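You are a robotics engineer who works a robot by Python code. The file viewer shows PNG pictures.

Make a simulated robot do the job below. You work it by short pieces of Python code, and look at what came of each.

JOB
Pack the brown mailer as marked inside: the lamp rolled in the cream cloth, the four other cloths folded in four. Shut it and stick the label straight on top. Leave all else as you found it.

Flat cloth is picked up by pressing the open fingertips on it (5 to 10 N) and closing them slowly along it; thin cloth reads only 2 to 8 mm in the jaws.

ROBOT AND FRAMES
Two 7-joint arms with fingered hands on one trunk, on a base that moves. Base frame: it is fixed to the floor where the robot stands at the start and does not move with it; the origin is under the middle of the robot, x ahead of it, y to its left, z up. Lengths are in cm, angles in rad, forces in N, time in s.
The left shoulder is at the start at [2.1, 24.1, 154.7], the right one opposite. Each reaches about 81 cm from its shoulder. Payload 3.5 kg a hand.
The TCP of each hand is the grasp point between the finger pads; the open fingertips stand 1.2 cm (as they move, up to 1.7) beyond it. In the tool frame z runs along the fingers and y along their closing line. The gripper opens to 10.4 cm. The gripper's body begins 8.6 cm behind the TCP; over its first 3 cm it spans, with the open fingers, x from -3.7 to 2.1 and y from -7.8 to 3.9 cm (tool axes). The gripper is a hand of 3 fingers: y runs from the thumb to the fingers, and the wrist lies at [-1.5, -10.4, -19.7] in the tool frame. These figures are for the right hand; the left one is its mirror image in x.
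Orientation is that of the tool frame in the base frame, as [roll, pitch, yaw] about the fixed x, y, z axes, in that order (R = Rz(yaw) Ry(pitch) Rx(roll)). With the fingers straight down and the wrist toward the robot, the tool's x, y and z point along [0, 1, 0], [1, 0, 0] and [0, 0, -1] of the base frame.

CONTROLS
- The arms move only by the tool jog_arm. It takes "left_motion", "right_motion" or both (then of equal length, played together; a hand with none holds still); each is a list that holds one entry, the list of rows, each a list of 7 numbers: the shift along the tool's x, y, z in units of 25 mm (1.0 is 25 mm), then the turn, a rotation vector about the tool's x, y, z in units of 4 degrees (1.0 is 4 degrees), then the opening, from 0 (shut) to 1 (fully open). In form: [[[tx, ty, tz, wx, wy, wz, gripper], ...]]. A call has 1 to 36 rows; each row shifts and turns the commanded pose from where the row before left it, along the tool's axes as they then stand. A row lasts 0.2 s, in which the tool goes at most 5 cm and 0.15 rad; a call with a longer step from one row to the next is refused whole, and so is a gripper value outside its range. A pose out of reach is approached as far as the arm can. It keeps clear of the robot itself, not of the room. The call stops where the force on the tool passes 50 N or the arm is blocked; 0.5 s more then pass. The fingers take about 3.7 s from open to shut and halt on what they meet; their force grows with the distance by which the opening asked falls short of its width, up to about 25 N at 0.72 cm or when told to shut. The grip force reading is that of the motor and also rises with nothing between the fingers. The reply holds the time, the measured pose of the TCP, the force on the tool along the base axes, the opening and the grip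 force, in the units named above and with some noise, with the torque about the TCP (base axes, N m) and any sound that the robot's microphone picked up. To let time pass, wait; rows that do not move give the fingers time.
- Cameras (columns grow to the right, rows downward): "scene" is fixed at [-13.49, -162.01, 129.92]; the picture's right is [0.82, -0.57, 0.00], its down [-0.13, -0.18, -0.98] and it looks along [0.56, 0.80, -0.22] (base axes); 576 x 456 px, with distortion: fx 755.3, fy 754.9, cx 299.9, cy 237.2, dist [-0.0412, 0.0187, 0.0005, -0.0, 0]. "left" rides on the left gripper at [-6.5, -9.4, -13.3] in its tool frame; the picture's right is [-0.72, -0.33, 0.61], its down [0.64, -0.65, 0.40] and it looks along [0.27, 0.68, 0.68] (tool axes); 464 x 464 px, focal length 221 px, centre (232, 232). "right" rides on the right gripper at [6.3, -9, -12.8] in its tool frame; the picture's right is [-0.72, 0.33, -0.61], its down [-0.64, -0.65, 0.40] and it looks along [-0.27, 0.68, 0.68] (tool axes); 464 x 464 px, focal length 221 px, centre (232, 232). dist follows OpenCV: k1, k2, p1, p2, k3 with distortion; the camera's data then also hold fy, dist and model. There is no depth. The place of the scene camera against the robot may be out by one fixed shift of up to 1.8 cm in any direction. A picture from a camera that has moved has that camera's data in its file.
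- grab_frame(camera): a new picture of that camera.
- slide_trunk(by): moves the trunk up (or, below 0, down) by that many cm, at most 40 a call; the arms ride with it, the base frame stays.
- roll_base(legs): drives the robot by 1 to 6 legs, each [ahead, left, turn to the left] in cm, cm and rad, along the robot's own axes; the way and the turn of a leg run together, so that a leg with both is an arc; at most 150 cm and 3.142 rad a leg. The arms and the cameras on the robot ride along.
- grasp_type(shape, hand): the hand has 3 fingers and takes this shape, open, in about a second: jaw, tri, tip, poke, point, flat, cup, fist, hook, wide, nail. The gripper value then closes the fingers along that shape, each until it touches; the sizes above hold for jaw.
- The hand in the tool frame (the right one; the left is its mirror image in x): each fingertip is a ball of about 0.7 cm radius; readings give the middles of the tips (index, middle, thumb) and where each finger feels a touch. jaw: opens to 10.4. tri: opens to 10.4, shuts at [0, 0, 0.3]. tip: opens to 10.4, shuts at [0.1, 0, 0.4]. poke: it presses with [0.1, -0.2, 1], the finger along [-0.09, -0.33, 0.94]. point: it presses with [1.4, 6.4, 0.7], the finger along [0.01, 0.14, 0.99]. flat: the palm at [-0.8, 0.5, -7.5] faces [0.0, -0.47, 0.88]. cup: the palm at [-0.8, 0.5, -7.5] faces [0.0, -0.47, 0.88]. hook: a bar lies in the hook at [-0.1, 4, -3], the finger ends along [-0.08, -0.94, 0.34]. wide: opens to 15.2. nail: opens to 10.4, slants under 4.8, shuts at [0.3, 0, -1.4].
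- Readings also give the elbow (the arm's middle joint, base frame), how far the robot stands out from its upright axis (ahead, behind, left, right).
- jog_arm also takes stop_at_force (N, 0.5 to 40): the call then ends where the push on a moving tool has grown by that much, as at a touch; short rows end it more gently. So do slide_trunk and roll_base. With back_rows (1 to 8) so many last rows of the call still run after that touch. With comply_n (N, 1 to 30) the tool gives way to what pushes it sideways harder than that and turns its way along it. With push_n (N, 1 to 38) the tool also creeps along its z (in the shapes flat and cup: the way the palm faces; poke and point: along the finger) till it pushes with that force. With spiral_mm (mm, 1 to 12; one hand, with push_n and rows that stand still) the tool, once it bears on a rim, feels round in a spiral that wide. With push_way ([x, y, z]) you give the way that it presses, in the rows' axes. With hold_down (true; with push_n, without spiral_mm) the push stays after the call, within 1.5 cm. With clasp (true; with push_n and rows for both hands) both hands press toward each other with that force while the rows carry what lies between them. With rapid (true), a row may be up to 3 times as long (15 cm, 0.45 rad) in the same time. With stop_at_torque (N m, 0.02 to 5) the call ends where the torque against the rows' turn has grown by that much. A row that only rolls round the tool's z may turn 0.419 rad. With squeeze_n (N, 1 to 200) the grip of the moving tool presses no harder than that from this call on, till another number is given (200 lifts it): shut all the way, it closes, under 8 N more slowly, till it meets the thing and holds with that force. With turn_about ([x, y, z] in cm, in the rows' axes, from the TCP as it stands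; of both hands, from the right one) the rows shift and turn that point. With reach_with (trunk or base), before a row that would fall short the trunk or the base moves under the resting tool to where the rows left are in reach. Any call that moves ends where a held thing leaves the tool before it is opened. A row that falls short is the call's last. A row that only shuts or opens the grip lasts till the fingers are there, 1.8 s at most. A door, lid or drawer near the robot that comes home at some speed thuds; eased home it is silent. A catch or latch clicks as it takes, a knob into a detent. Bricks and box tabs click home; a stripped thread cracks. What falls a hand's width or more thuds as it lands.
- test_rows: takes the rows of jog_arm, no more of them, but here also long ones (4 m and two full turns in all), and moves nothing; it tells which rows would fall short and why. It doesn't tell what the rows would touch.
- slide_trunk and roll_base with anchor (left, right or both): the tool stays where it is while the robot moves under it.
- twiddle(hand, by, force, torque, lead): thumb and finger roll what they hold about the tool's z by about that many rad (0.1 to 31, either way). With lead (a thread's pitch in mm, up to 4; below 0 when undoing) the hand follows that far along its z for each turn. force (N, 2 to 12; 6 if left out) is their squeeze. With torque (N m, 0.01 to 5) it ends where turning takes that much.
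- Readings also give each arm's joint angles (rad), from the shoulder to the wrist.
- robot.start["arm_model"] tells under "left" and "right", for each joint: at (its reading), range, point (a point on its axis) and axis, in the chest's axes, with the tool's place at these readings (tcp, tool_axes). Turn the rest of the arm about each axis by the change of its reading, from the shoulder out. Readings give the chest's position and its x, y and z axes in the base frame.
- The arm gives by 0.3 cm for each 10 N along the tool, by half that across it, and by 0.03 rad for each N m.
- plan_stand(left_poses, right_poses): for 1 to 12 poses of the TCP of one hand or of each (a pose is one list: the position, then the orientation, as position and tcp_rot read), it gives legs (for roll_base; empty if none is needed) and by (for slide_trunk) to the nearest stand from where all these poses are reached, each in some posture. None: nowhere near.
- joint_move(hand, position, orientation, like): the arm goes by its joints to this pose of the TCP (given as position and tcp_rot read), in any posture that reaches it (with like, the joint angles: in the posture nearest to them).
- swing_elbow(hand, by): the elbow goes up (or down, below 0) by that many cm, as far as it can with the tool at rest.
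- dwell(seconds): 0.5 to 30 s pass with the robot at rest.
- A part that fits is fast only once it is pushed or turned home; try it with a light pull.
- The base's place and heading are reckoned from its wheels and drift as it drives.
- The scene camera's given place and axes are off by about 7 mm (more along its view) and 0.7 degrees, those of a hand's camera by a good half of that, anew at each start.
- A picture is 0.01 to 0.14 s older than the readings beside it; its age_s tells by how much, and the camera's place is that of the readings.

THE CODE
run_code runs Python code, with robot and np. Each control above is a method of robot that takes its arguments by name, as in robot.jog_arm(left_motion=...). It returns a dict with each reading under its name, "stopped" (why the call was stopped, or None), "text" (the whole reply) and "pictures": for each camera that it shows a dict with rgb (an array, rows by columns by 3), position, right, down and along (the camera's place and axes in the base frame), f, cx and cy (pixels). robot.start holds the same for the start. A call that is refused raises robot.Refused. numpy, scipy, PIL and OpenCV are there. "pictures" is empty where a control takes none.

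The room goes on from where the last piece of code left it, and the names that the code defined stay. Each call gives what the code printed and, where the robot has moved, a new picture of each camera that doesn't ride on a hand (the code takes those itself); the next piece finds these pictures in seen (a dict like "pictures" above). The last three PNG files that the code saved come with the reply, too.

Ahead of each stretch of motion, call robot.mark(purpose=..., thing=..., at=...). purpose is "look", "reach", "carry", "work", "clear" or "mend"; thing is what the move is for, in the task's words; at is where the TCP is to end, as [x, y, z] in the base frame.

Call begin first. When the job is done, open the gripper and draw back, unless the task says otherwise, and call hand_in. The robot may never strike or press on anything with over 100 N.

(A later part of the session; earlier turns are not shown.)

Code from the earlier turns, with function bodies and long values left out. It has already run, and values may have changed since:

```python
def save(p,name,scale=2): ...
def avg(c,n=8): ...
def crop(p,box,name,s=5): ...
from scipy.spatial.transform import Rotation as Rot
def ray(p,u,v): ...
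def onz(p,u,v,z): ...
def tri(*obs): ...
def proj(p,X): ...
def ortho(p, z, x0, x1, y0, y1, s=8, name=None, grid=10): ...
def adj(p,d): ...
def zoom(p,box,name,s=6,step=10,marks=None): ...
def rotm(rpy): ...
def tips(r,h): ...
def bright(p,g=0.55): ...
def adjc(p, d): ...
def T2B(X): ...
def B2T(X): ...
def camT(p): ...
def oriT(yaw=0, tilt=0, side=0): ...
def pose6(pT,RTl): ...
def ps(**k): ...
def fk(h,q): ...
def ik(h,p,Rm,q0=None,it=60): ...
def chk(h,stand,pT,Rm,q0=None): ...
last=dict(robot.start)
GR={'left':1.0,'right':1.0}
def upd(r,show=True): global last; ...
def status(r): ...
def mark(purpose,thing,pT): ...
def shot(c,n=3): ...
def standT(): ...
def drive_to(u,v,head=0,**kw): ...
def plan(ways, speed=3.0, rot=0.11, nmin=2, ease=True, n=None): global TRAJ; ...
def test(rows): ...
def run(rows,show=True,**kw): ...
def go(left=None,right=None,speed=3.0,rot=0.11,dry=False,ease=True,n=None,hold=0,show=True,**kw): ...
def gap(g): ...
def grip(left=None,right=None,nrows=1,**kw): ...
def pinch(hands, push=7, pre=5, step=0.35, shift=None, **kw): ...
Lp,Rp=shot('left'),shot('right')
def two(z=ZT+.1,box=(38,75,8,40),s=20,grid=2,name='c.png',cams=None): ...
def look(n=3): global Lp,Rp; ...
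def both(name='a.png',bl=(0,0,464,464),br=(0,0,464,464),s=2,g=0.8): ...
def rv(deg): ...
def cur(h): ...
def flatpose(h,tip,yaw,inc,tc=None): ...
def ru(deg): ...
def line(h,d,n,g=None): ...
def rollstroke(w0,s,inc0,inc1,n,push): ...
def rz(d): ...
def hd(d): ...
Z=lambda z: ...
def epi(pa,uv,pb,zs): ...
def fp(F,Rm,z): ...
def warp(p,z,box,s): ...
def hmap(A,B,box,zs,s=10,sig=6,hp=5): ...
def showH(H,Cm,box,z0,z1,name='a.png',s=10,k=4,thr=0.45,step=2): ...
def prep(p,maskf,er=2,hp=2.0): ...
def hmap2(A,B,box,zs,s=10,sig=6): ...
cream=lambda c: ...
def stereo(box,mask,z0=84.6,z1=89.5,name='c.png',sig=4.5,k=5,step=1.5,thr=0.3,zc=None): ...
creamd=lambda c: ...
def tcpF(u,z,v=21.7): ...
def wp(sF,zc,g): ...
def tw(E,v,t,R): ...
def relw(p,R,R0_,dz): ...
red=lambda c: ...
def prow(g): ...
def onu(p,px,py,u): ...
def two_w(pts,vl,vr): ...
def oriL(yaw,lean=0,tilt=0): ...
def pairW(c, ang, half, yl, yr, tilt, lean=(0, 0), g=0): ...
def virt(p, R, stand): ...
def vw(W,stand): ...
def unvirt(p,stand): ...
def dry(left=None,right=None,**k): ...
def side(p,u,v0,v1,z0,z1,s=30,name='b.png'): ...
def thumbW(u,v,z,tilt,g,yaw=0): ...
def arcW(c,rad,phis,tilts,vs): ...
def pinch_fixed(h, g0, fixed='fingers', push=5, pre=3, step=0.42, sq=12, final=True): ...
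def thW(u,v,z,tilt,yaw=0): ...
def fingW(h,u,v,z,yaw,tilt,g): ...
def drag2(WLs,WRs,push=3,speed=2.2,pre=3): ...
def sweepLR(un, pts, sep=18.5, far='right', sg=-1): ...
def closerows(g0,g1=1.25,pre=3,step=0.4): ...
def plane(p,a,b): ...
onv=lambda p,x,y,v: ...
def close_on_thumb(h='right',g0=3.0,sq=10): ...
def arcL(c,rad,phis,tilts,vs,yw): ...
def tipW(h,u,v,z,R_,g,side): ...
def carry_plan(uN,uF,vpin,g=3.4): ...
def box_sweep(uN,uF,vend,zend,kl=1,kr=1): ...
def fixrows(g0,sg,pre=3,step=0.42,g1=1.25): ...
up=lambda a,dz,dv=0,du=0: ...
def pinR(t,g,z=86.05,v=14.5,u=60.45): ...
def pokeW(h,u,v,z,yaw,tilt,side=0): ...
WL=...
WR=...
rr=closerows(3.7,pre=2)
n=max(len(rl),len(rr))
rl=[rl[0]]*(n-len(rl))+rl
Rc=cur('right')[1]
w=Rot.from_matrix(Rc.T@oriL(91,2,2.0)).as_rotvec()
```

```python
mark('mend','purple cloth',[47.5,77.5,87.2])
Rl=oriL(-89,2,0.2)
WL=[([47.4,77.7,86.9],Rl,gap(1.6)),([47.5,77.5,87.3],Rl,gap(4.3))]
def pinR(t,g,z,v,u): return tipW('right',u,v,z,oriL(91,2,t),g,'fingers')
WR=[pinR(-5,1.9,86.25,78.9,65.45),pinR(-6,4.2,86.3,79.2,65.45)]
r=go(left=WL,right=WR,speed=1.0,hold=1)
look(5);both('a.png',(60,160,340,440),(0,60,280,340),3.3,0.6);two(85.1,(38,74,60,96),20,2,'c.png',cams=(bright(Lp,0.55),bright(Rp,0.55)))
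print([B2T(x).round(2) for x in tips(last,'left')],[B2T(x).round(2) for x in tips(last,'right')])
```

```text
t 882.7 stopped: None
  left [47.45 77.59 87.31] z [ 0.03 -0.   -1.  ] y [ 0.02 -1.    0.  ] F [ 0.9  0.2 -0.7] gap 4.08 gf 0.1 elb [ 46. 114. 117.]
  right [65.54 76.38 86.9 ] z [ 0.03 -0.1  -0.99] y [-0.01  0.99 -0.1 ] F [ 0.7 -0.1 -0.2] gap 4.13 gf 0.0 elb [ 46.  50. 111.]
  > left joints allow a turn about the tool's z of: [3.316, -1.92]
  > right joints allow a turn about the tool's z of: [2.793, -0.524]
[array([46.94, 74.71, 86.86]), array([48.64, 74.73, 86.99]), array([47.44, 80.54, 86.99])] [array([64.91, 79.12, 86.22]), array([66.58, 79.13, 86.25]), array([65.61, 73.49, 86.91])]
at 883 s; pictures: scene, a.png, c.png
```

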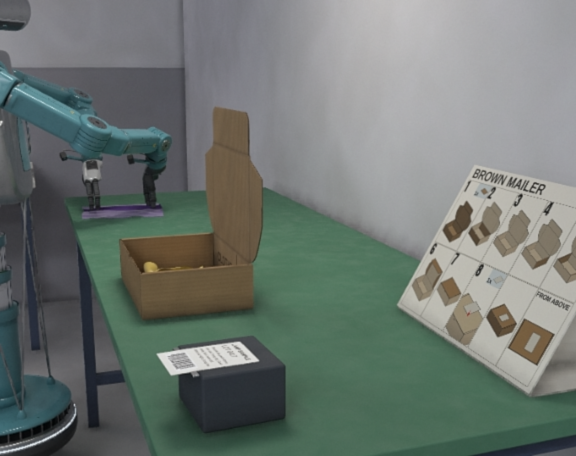

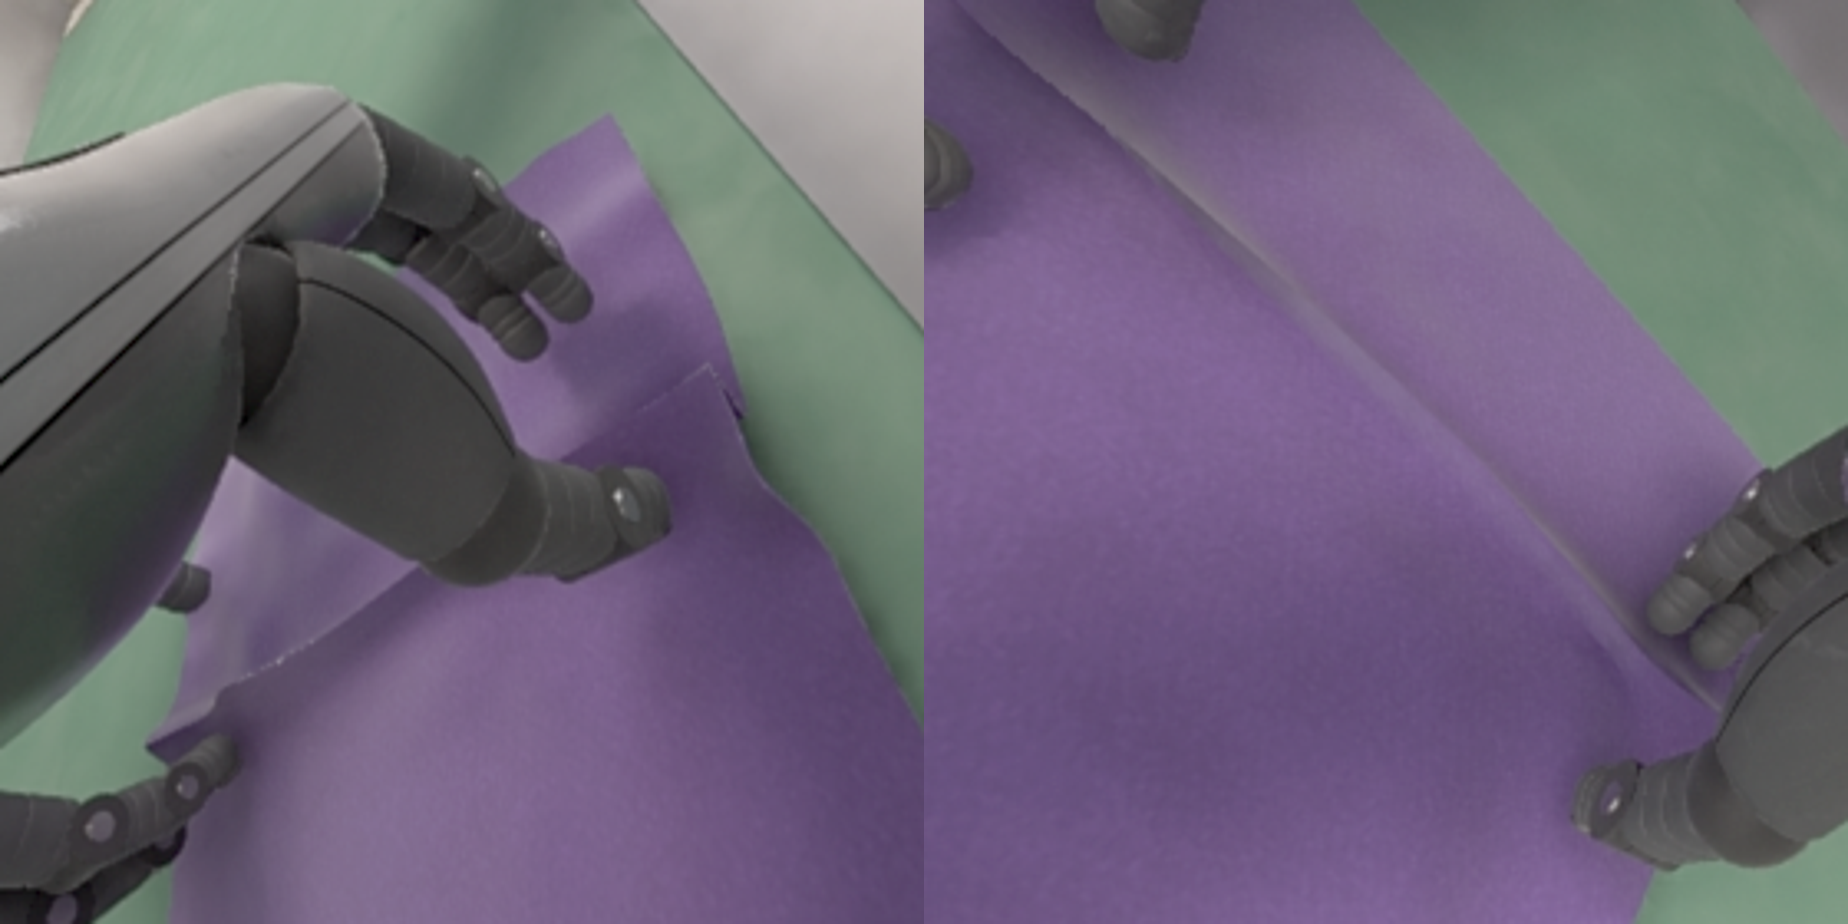

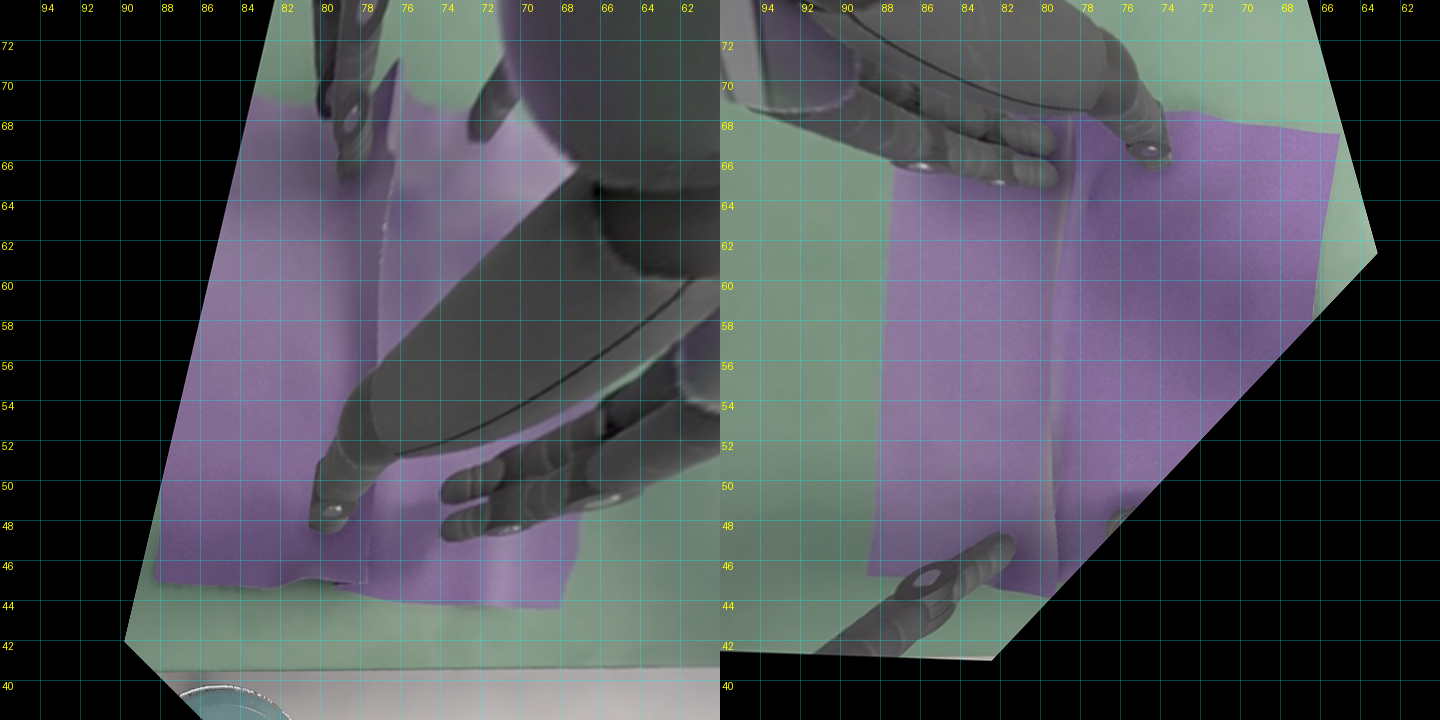

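```python
Rl=oriL(-89,2,0.2)
aL=tipW('left',47.5,80.35,86.1,Rl,3.65,'thumb')
r=go(left=[aL],right=[pinR(-6,4.2,85.8,79.2,65.45)],speed=0.8,hold=1)
print([B2T(x).round(2) for x in tips(last,'left')])
r=run({'left':fixrows(3.65,-1,g1=1.3,step=0.35)},push_n=5.5,squeeze_n=12)
look(5);both('a.png',(60,160,340,440),(0,60,280,340),3.3,0.6);two(85.1,(38,74,60,96),20,2,'c.png',cams=(bright(Lp,0.55),bright(Rp,0.55)))
print([B2T(x).round(2) for x in tips(last,'left')],[B2T(x).round(2) for x in tips(last,'right')])
```

```text
t 883.8 stopped: None
  left [47.53 77.74 86.33] z [ 0.04  0.01 -1.  ] y [ 0.01 -1.   -0.01] F [ 0.6  0.1 -0.1] gap 3.61 gf 0.1 elb [ 46. 114. 116.]
  right [65.48 76.45 86.56] z [ 0.04 -0.1  -0.99] y [-0.01  0.99 -0.1 ] F [ 1.1 -0.1  2. ] gap 4.13 gf 0.1 elb [ 46.  50. 111.]
  > right_touch: [[0.98, 2.88, 1.22], -, -]
  > left joints allow a turn about the tool's z of: [0.175, -1.92]
  > right joints allow a turn about the tool's z of: [2.618, -0.524]
[array([46.94, 75.3 , 85.88]), array([48.72, 75.31, 85.99]), array([47.51, 80.32, 86.  ])]
t 886.3 stopped: None
  left [47.49 78.73 85.7 ] z [ 0.04 -0.01 -1.  ] y [ 0.01 -1.    0.01] F [ 0.5 -1.7  7.3] gap 1.29 gf 5.9 elb [ 46. 115. 116.]
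  right [65.47 76.42 86.39] z [ 0.04 -0.1  -0.99] y [-0.01  0.99 -0.1 ] F [ 1.  -0.5  3.4] gap 4.17 gf 0.0 elb [ 46.  50. 111.]
  > right_touch: [[1.06, 3.0, 1.18], -, -]
  > left joints allow a turn about the tool's z of: [0.175, -1.92]
[array([46.89, 77.69, 85.88]), array([48.64, 77.71, 85.88]), array([47.46, 79.18, 86.1 ])] [array([64.85, 79.17, 85.88]), array([66.52, 79.17, 85.92]), array([65.54, 73.53, 86.57])]
at 887 s; pictures: scene, a.png, c.png
```

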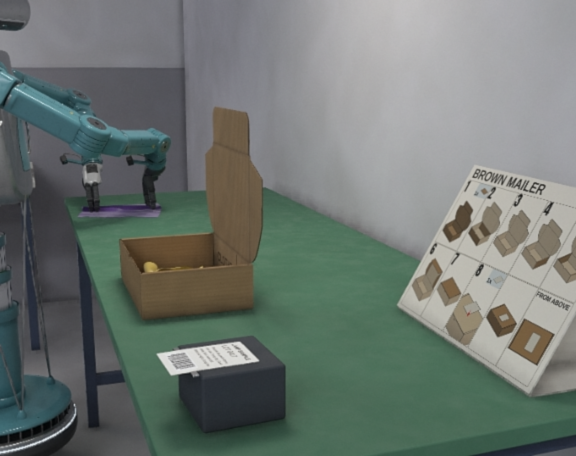

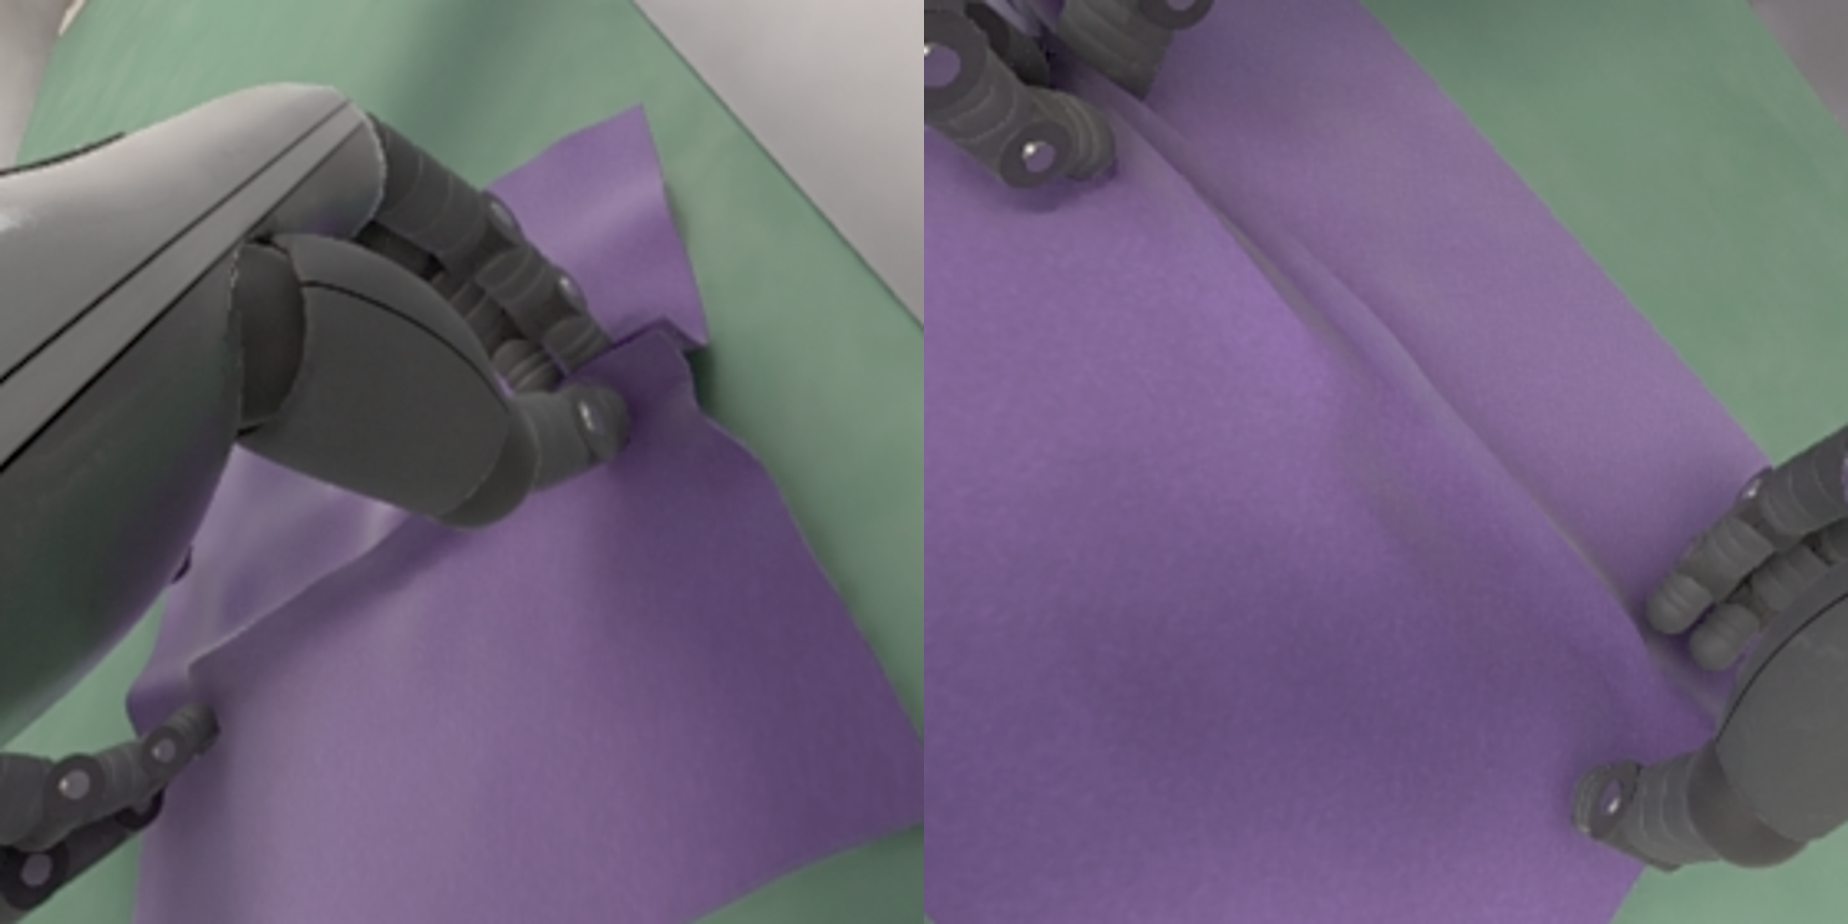

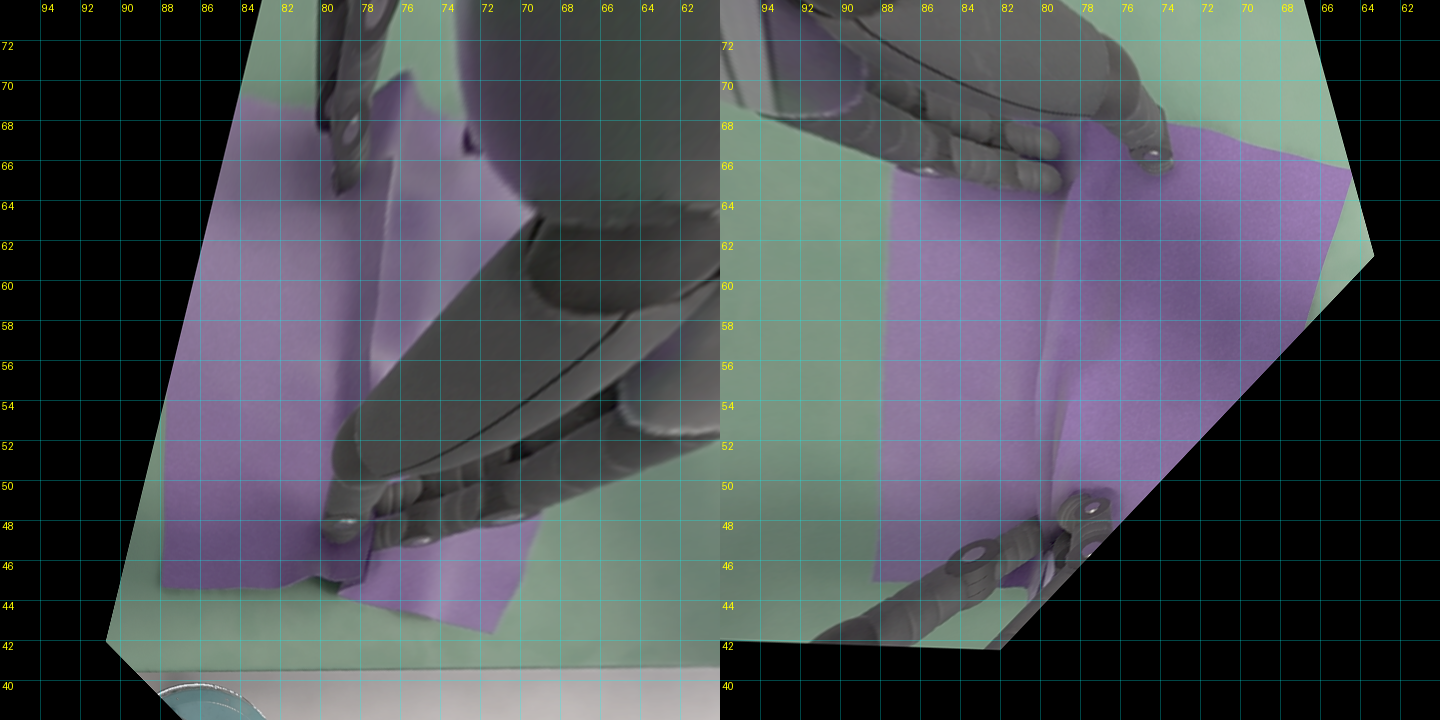

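```python
r=go(right=[pinR(-3,5.3,86.15,79.3,65.1),pinR(1.8,5.4,86.05,79.3,65.0)],speed=0.8,hold=1)
print([B2T(x).round(2) for x in tips(last,'right')])
r=run({'right':fixrows(5.4,1,g1=3.4,step=0.4)},push_n=6,squeeze_n=12)
look(5);both('a.png',(60,160,340,440),(60,160,340,440),3.3,0.6);two(85.1,(38,74,60,96),20,2,'c.png',cams=(bright(Lp,0.55),bright(Rp,0.55)))
print([B2T(x).round(2) for x in tips(last,'left')],[B2T(x).round(2) for x in tips(last,'right')])
```

```text
t 888.4 stopped: None
  left [47.48 78.72 85.68] z [ 0.04 -0.01 -1.  ] y [ 0.01 -1.    0.01] F [ 0.  -1.6  9. ] gap 0.91 gf 0.3 elb [ 46. 115. 116.]
  right [65.04 75.8  86.36] z [ 0.04  0.03 -1.  ] y [-0.01  1.    0.03] F [ 0.9 -0.3  0. ] gap 5.3 gf 0.1 elb [ 44.  47. 109.]
  > left_touch: [-, -, [-0.44, -1.2, 1.22]]
  > right joints allow a turn about the tool's z of: [2.793, -0.698]
[array([64.41, 79.16, 86.04]), array([66.15, 79.21, 86.11]), array([65.08, 72.35, 85.97])]
t 890.7 stopped: None
  left [47.48 78.75 85.7 ] z [ 0.04 -0.01 -1.  ] y [ 0.01 -1.    0.01] F [ 0.6 -1.7  8.8] gap 0.91 gf 0.4 elb [ 46. 115. 116.]
  right [65.02 77.04 85.84] z [ 0.04  0.03 -1.  ] y [-0.01  1.    0.03] F [-0.   1.1  9. ] gap 3.24 gf 0.1 elb [ 45.  48. 109.]
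  > left_touch: [-, -, [-0.39, -1.23, 1.2]]
  > right_touch: [-, -, [0.36, -2.51, 1.15]]
  > right joints allow a turn about the tool's z of: [2.618, -0.524]
[array([46.94, 77.82, 85.74]), array([48.64, 77.47, 85.91]), array([47.5 , 79.68, 85.94])] [array([64.43, 79.43, 85.96]), array([66.05, 79.52, 85.96]), array([65.07, 74.81, 85.94])]
at 891 s; pictures: scene, a.png, c.png
```

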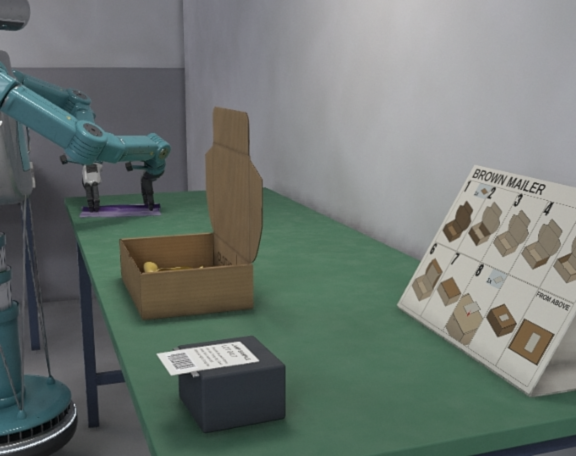

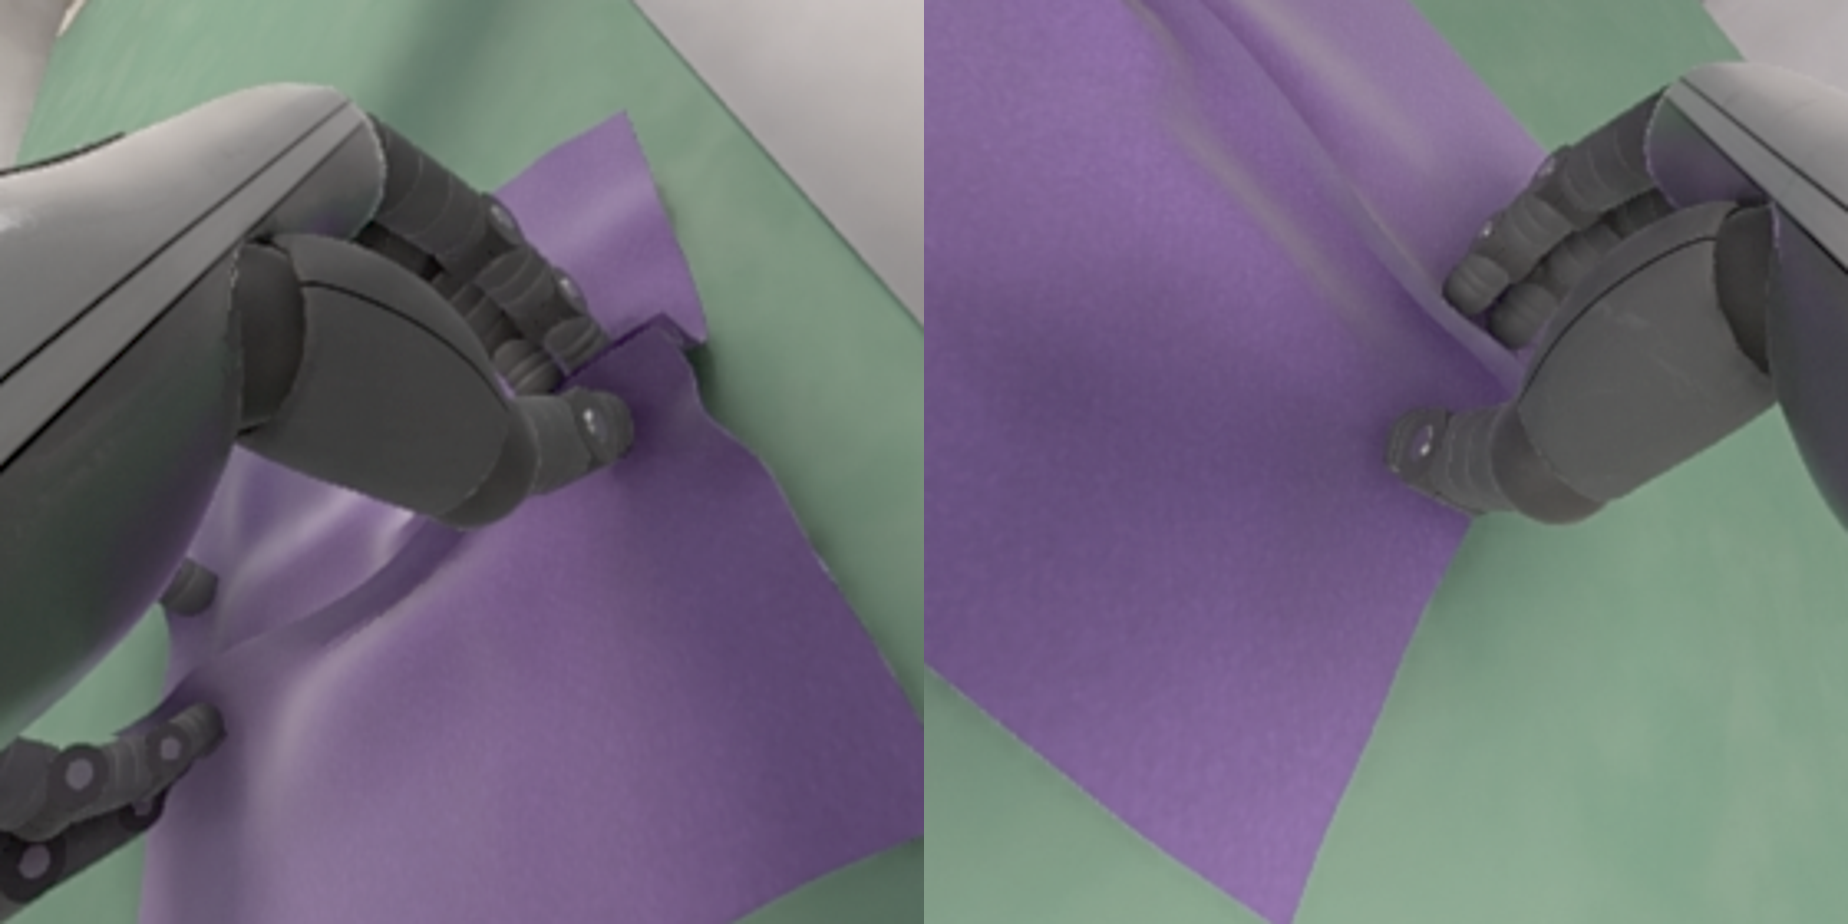

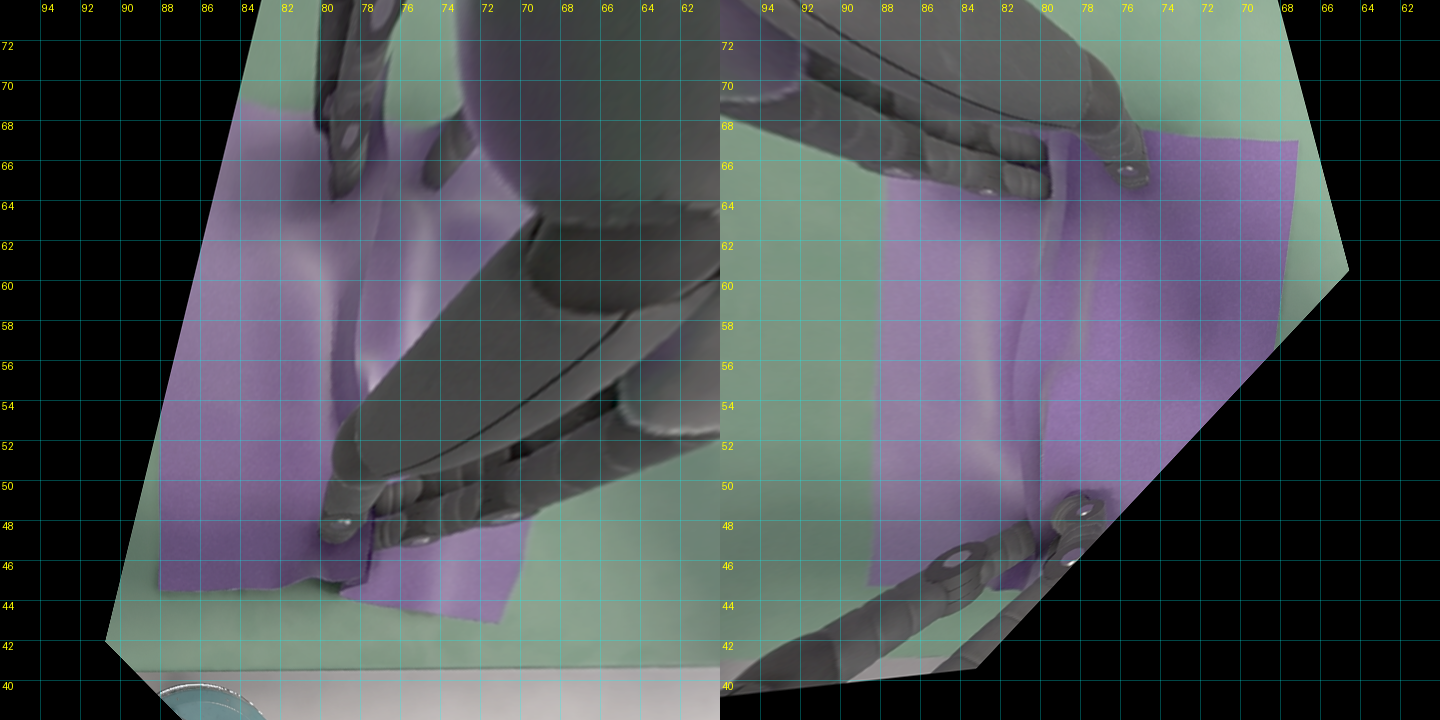

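```python
r=run({'right':fixrows(3.3,1,g1=1.25,step=0.4,pre=1)},push_n=5.5,squeeze_n=12)
look(3);both('b.png',(60,160,340,440),(60,160,340,440),3.3,0.6)
if not r['stopped']:
    r=run({'left':[prow(.5),prow(0),prow(0)],'right':[prow(.5),prow(0),prow(0)]},push_n=4,squeeze_n=11)
if not r['stopped']:
    mark('carry','purple cloth',[65.2,78,91])
    r=go(left=[([47.4,78.7,87.5],oriL(-90,2,0),0),([47.3,78.0,91],oriL(-90,2,0),0)],right=[([65.1,78.1,87.6],oriL(90,2,0),0),([65.2,78.0,91],oriL(90,2,0),0)],speed=1.2)
look(3);both('a.png',g=0.65)
```

```text
t 892.6 stopped: None
  left [47.48 78.73 85.7 ] z [ 0.04 -0.01 -1.  ] y [ 0.01 -1.    0.01] F [ 0.3 -1.6  8.8] gap 0.9 gf 0.9 elb [ 46. 115. 116.]
  right [65.06 77.97 85.77] z [ 0.04  0.03 -1.  ] y [-0.01  1.    0.03] F [ 0.1 -0.8  6.2] gap 1.33 gf 8.8 elb [ 45.  49. 109.]
  > left_touch: [-, -, [-0.41, -1.28, 1.24]]
  > right_touch: [[0.86, 0.89, 1.1], -, -]
  > right joints allow a turn about the tool's z of: [2.618, -0.524]
t 894.4 stopped: None
  left [47.49 78.85 85.95] z [ 0.04 -0.   -1.  ] y [ 0.01 -1.    0.  ] F [-0.1 -0.8  3.8] gap 0.62 gf 11.0 elb [ 46. 115. 116.]
  right [65.07 77.96 85.93] z [ 0.04  0.03 -1.  ] y [-0.01  1.    0.03] F [ 0.8 -0.3  3.5] gap 0.7 gf 11.1 elb [ 45.  49. 109.]
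  > left_mean force: [-0.16, -0.78, 3.9]
  > right_mean force: [0.24, -0.24, 3.82]
  > left joints allow a turn about the tool's z of: [0.175, -1.92]
  > right joints allow a turn about the tool's z of: [2.618, -0.524]
t 895.8 stopped: stopped in row 6 (right hand): the held thing left the tool; the commanded pose is now the measured one
  left [47.34 78.36 89.83] z [ 0.03  0.   -1.  ] y [ 0. -1. -0.] F [ 0.9 -0.4 -0.5] gap 0.64 gf 10.6 elb [ 46. 115. 118.]
  right [65.11 77.98 89.91] z [ 0.04 -0.   -1.  ] y [-0.01  1.   -0.  ] F [ 0.7 -0.5 -0.6] gap 0.0 gf 3.6 elb [ 46.  49. 111.]
  > left joints allow a turn about the tool's z of: [3.316, -1.396]
  > right joints allow a turn about the tool's z of: [2.967, -0.698]
  > stopped in row 6 (right hand): the held thing left the tool; the commanded pose is now the measured one
at 896 s; pictures: scene, b.png, a.png
```

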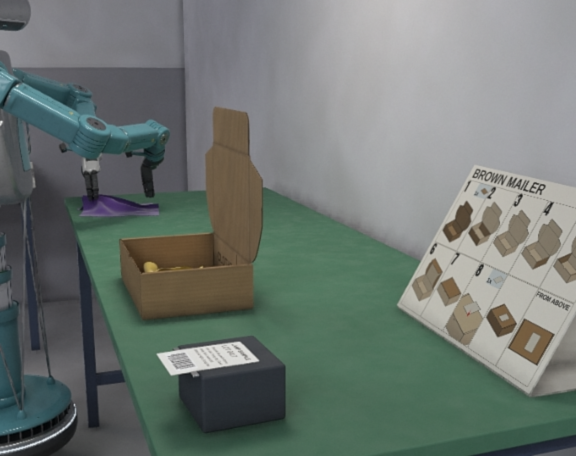

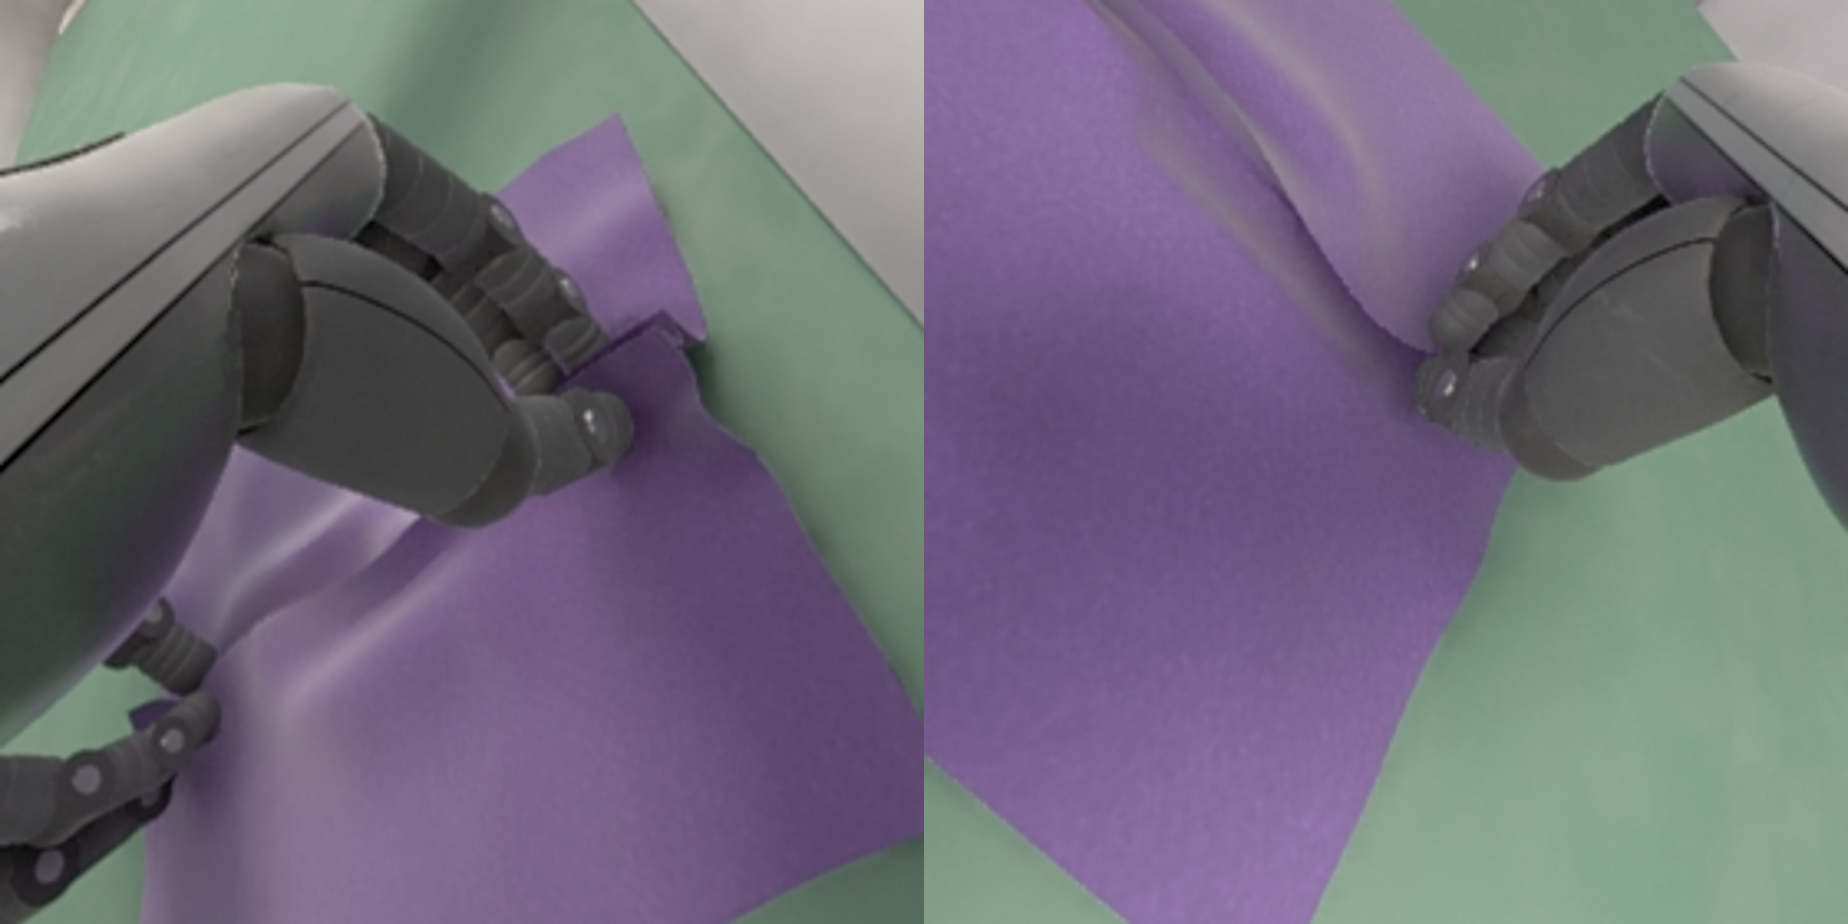

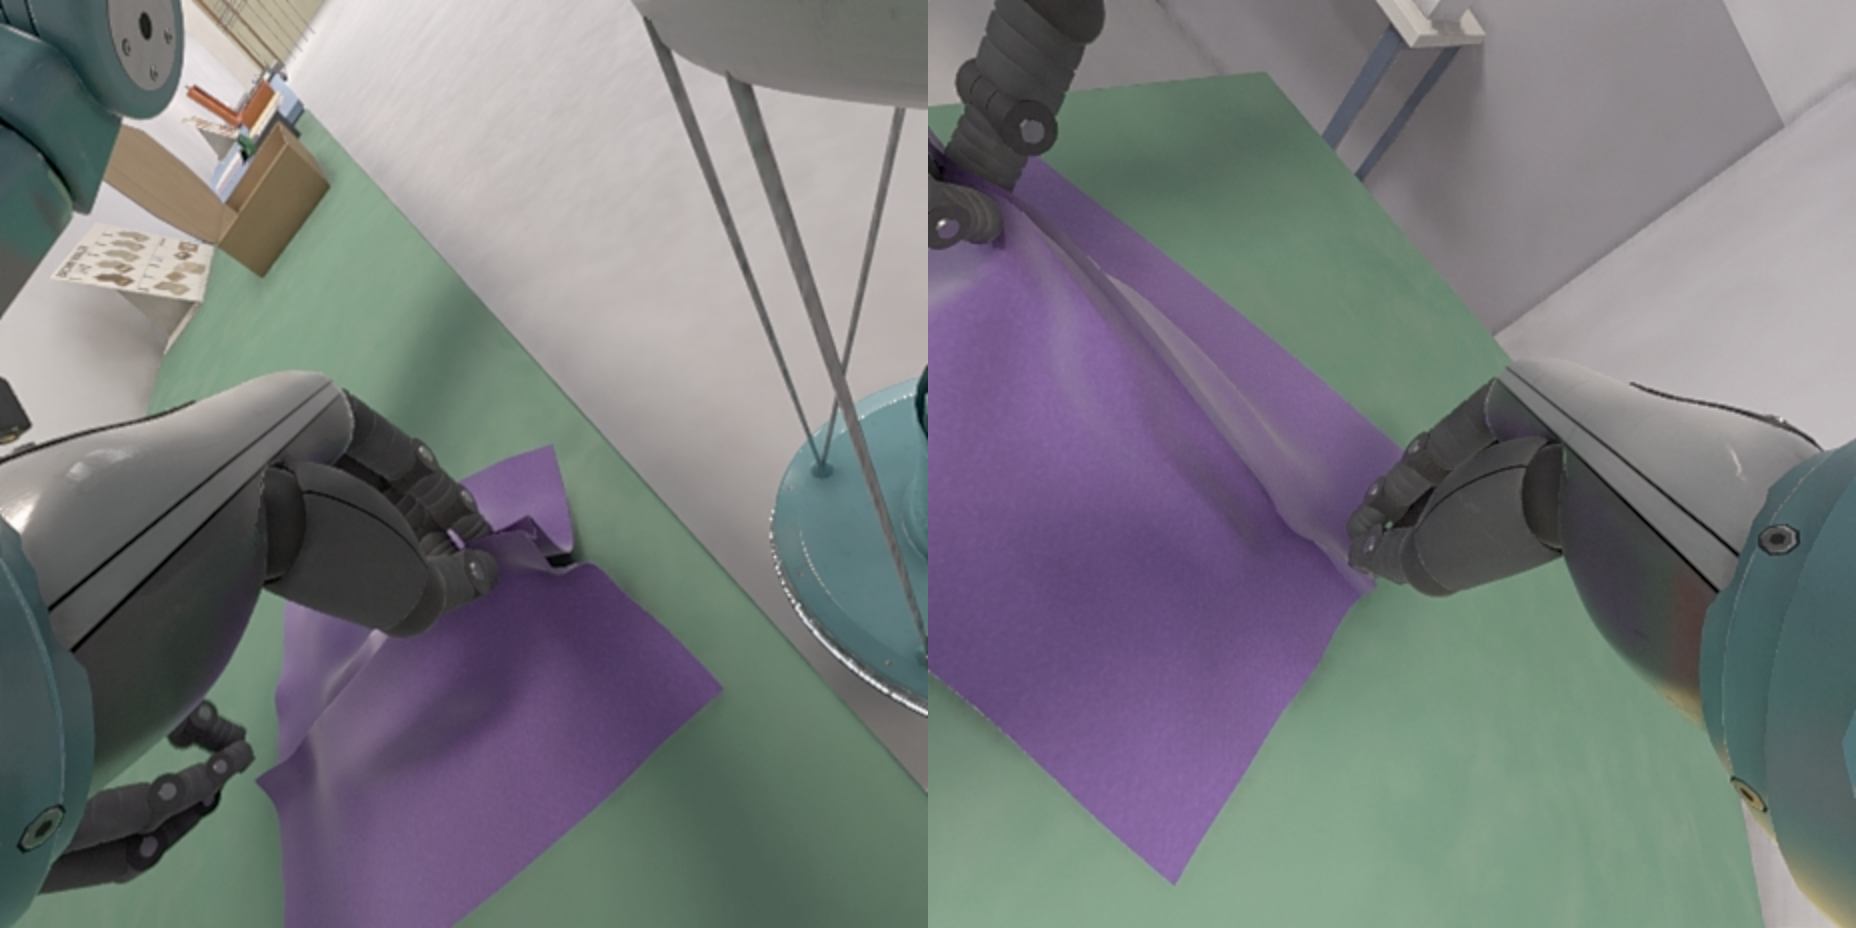

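```python
look(3)
two(85.0,(30,120,70,130),8,5,'c.png',cams=(Rp,))
# side furniture from the earlier picture
R_=oriT(68,10,4);p0=np.array([42.55,67.16,85.9])
cp=p0+R_@[6.3,-9,-12.8];rr_=R_@[-0.72,0.33,-0.61];dd=R_@[-0.64,-0.65,0.40];aa=R_@[-0.27,0.68,0.68]
for x,y in((113.5,152),(104,289)):
    d=aa+rr_*(x-232)/221+dd*(y-232)/221;print((cp-d*cp[2]/d[2]).round(0))
for x,y in((170,37),):print(onz(Rp,x,y,85.0))
```

```text
[ 26. 193.   0.]
[ 46. 105.   0.]
[ 40.957 110.274  85.   ]
at 896 s; pictures: c.png
```

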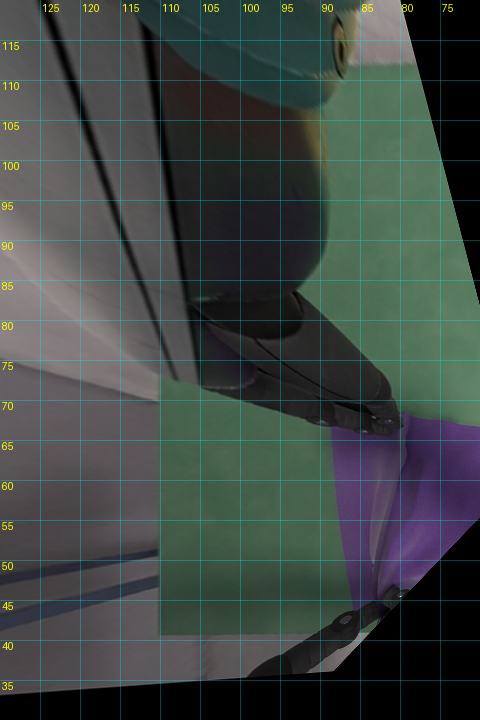

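```python
VL=110.3
def oriS(yaw,t): return Rot.from_euler('x',-(t-55),degrees=True).as_matrix()@oriT(yaw,55)
def thS(u,v,z,t,g,yaw):
    R_=oriS(yaw,t);return (list(np.array([u,v,z])-R_@np.array([0,-(g/2+0.85),0.3])),R_,gap(g))
def arcS(u,c,rad,phis,tilts,yaw): return [([u,c[0]+rad*np.cos(np.radians(f)),c[1]+rad*np.sin(np.radians(f))],oriS(yaw,t),0) for f,t in zip(phis,tilts)]
import io,contextlib
def longtest(h,W,stand):
    W=vw(W,stand);p,R=cur(h);rows=[]
    for q,Q,g in W:
        d=R.T@(np.array(q)-p);w=Rot.from_matrix(R.T@Q).as_rotvec();rows.append([float(x) for x in list(d/2.5)+list(np.degrees(w)/4)]+[GR[h]]);p,R=np.array(q),Q
    t=robot.test_rows(**{h+'_motion':[rows]})['text'];return 'OK' if 'every row' in t else t.split('fingertips at')[0][:330]
for st in((15,100,0),(15,108,0),(19,104,0)):
  for yaw in(-60,-75):
    W=[([55,VL+4,93],oriS(yaw,20),0),thS(57,VL+6,85,58,4.6,yaw),thS(57,VL+3.6,82.4,68,4.6,yaw),thS(57,VL+0.9,82.8,68,4.6,yaw),thS(57,VL+0.4,85.7,55,3,yaw)]+arcS(57,(VL-9.8,85.6),10,(25,46,72,92,115,135,152,170),(50,42,25,8,-5,-14,-20,-26),yaw)
    print(st,yaw,longtest('left',W,st))
```

```text
(15, 100, 0) -60 OK
(15, 100, 0) -75 left hand would fall short: row 13 (row 13: the arm would meet the other arm; short by 0.7 cm and 0.017 rad; the last pose is in reach with the trunk moved by -5.0 cm; with reach_with the robot looks for a place from which the rows are in reach)
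left 
(15, 108, 0) -60 OK
(15, 108, 0) -75 left hand would fall short: row 12, 13 (row 12: the arm would meet the other arm; short by 2.4 cm and 0.087 rad; the last pose is in reach with the trunk moved by -20.0 cm; with reach_with the robot looks for a place from which the rows are in reach)
left 
(19, 104, 0) -60 OK
(19, 104, 0) -75 OK
at 896 s; pictures: scene
```

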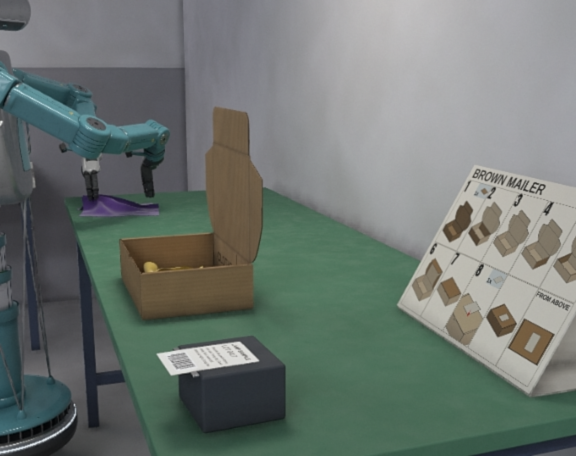

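```python
def longrows(h,W,stand):
    W=vw(W,stand);p,R=cur(h);rows=[]
    for q,Q,g in W:
        d=R.T@(np.array(q)-p);w=Rot.from_matrix(R.T@Q).as_rotvec();rows.append([float(x) for x in list(d/2.5)+list(np.degrees(w)/4)]+[GR[h]]);p,R=np.array(q),Q
    return rows
def long2(WL,WR,stand,n=400):
    t=robot.test_rows(left_motion=[longrows('left',WL,stand)],right_motion=[longrows('right',WR,stand)])['text'];return 'OK' if 'every row' in t else t.split('fingertips at')[0][:n]
UF=40.9
def front(v,yw,sg):
    return [([44,v+sg*4,95],oriT(yw*1.5,15),0),([34,v+sg*2,87],oriT(yw,55),0),thumbW(UF-3.7,v,82.4,66,4.6,yw),thumbW(UF-0.95,v,82.8,66,4.6,yw),thumbW(UF-0.3,v,85.9,55,3,yw)]+arcL((UF+9.9,85.6),10,(25,46,72,92,115,135,152,170),(50,42,25,8,-5,-12,-18,-22),[v]*8,yw)
for ub in(0,3,6,9):
  for yw in(15,25):
    print(ub,yw,long2(front(107.3,-yw,1),front(91.3,yw,-1),(ub,99.3,0),300).replace('\n',' | '))
```

```text
0 15 OK
0 25 OK
3 15 OK
3 25 OK
6 15 OK
6 25 OK
9 15 left hand would fall short: row 1, 2 (row 1: joint 4 at its end (1 is at the shoulder); short by 0.8 cm and 0.07 rad; another posture of the arm reaches the last pose; with reach_with the robot looks for a place from which the rows are in reach) | right hand would fall short: row 1, 2 (row 1: joint 4 
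9 25 OK
at 896 s; pictures: scene
```

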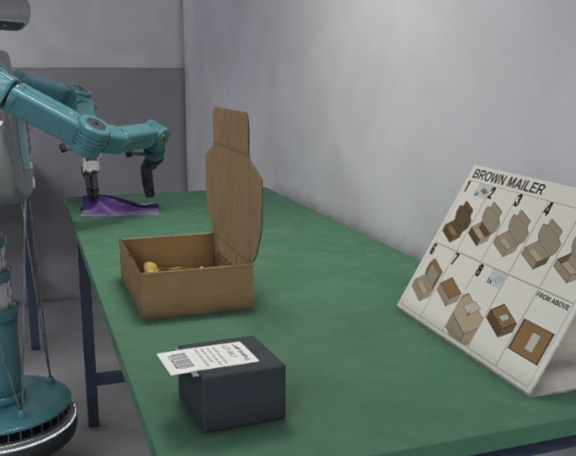

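```python
mark('mend','purple cloth',[47.4,78.5,86.2])
Rl=oriL(-90,2,0.3)
r=go(left=[([47.4,78.5,86.25],Rl,0)],right=[([65.2,79,89.5],oriL(90,2,-4),gap(1.7))],speed=1.5)
rows=[prow(0)]*2+[prow(x) for x in (1.3,2.2,3.1,4.0,4.9,5.8,6.6)]+[prow(6.6)]
r=run({'left':rows},push_n=3)
r=go(left=[([47.6,81,88.8],oriL(-90,2,-4),gap(3.5))],speed=1.8)
look(4);both('a.png',g=0.65);two(85.1,(38,74,60,96),20,2,'c.png',cams=(bright(Lp,0.55),bright(Rp,0.55)))
for st in((2,99.3,0),(6,99.3,0)):
    WL=[fingW('left',48.8,85,86,-90,-5,1.7),fingW('left',43.3,108,86,-90,-5,1.7)]
    WR=[fingW('right',65,85,86,90,-5,1.7),fingW('right',59.5,108,86,90,-5,1.7)]
    print(st,long2(WL,WR,st))
```

```text
t 897.7 stopped: None
  left [47.39 78.45 86.28] z [ 0.03 -0.01 -1.  ] y [ 0.   -1.    0.01] F [ 0.4  0.1 -0.2] gap 0.64 gf 11.0 elb [ 46. 115. 116.]
  right [65.21 79.04 89.49] z [ 0.04 -0.07 -1.  ] y [ 0.    1.   -0.07] F [ 0.5 -0.5 -0.5] gap 1.9 gf 0.0 elb [ 46.  50. 111.]
  > left joints allow a turn about the tool's z of: [0.175, -1.92]
  > right joints allow a turn about the tool's z of: [2.793, -0.698]
t 901.4 stopped: None
  left [47.43 78.45 86.  ] z [ 0.03 -0.01 -1.  ] y [ 0.   -1.    0.01] F [ 0.6 -0.   3.8] gap 5.8 gf 8.2 elb [ 46. 115. 116.]
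  right [65.19 78.99 89.52] z [ 0.04 -0.07 -1.  ] y [ 0.    1.   -0.07] F [ 0.8 -0.5 -0.3] gap 1.9 gf 0.1 elb [ 46.  50. 111.]
  > left_mean force: [0.49, -0.28, 2.12]
  > left_touch: [-, -, [-0.42, -3.76, 1.19]]
  > right_mean force: [0.53, -0.59, -0.24]
  > left joints allow a turn about the tool's z of: [1.745, -1.92]
t 903.5 stopped: None
  left [47.57 81.03 88.73] z [ 0.04  0.07 -1.  ] y [-0.   -1.   -0.07] F [ 0.6  0.3 -0.3] gap 3.59 gf 0.1 elb [ 46. 116. 119.]
  right [65.21 78.98 89.51] z [ 0.04 -0.07 -1.  ] y [ 0.    1.   -0.07] F [ 0.8 -0.5 -0.2] gap 1.9 gf 0.0 elb [ 46.  50. 111.]
  > left joints allow a turn about the tool's z of: [3.316, -1.396]
(2, 99.3, 0) right hand would fall short: row 1, 2 (row 1: the arm is stretched; short by 7.0 cm and 0.0 rad; the last pose is in reach with the trunk moved by -20.0 cm; with reach_with the robot looks for a place from which the rows are in reach)
left 
(6, 99.3, 0) right hand would fall short: row 1 (row 1: the arm is stretched; short by 0.9 cm and 0.0 rad; another posture of the arm reaches the last pose; with reach_with the robot looks for a place from which the rows are in reach)
left
at 904 s; pictures: scene, a.png, c.png
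```

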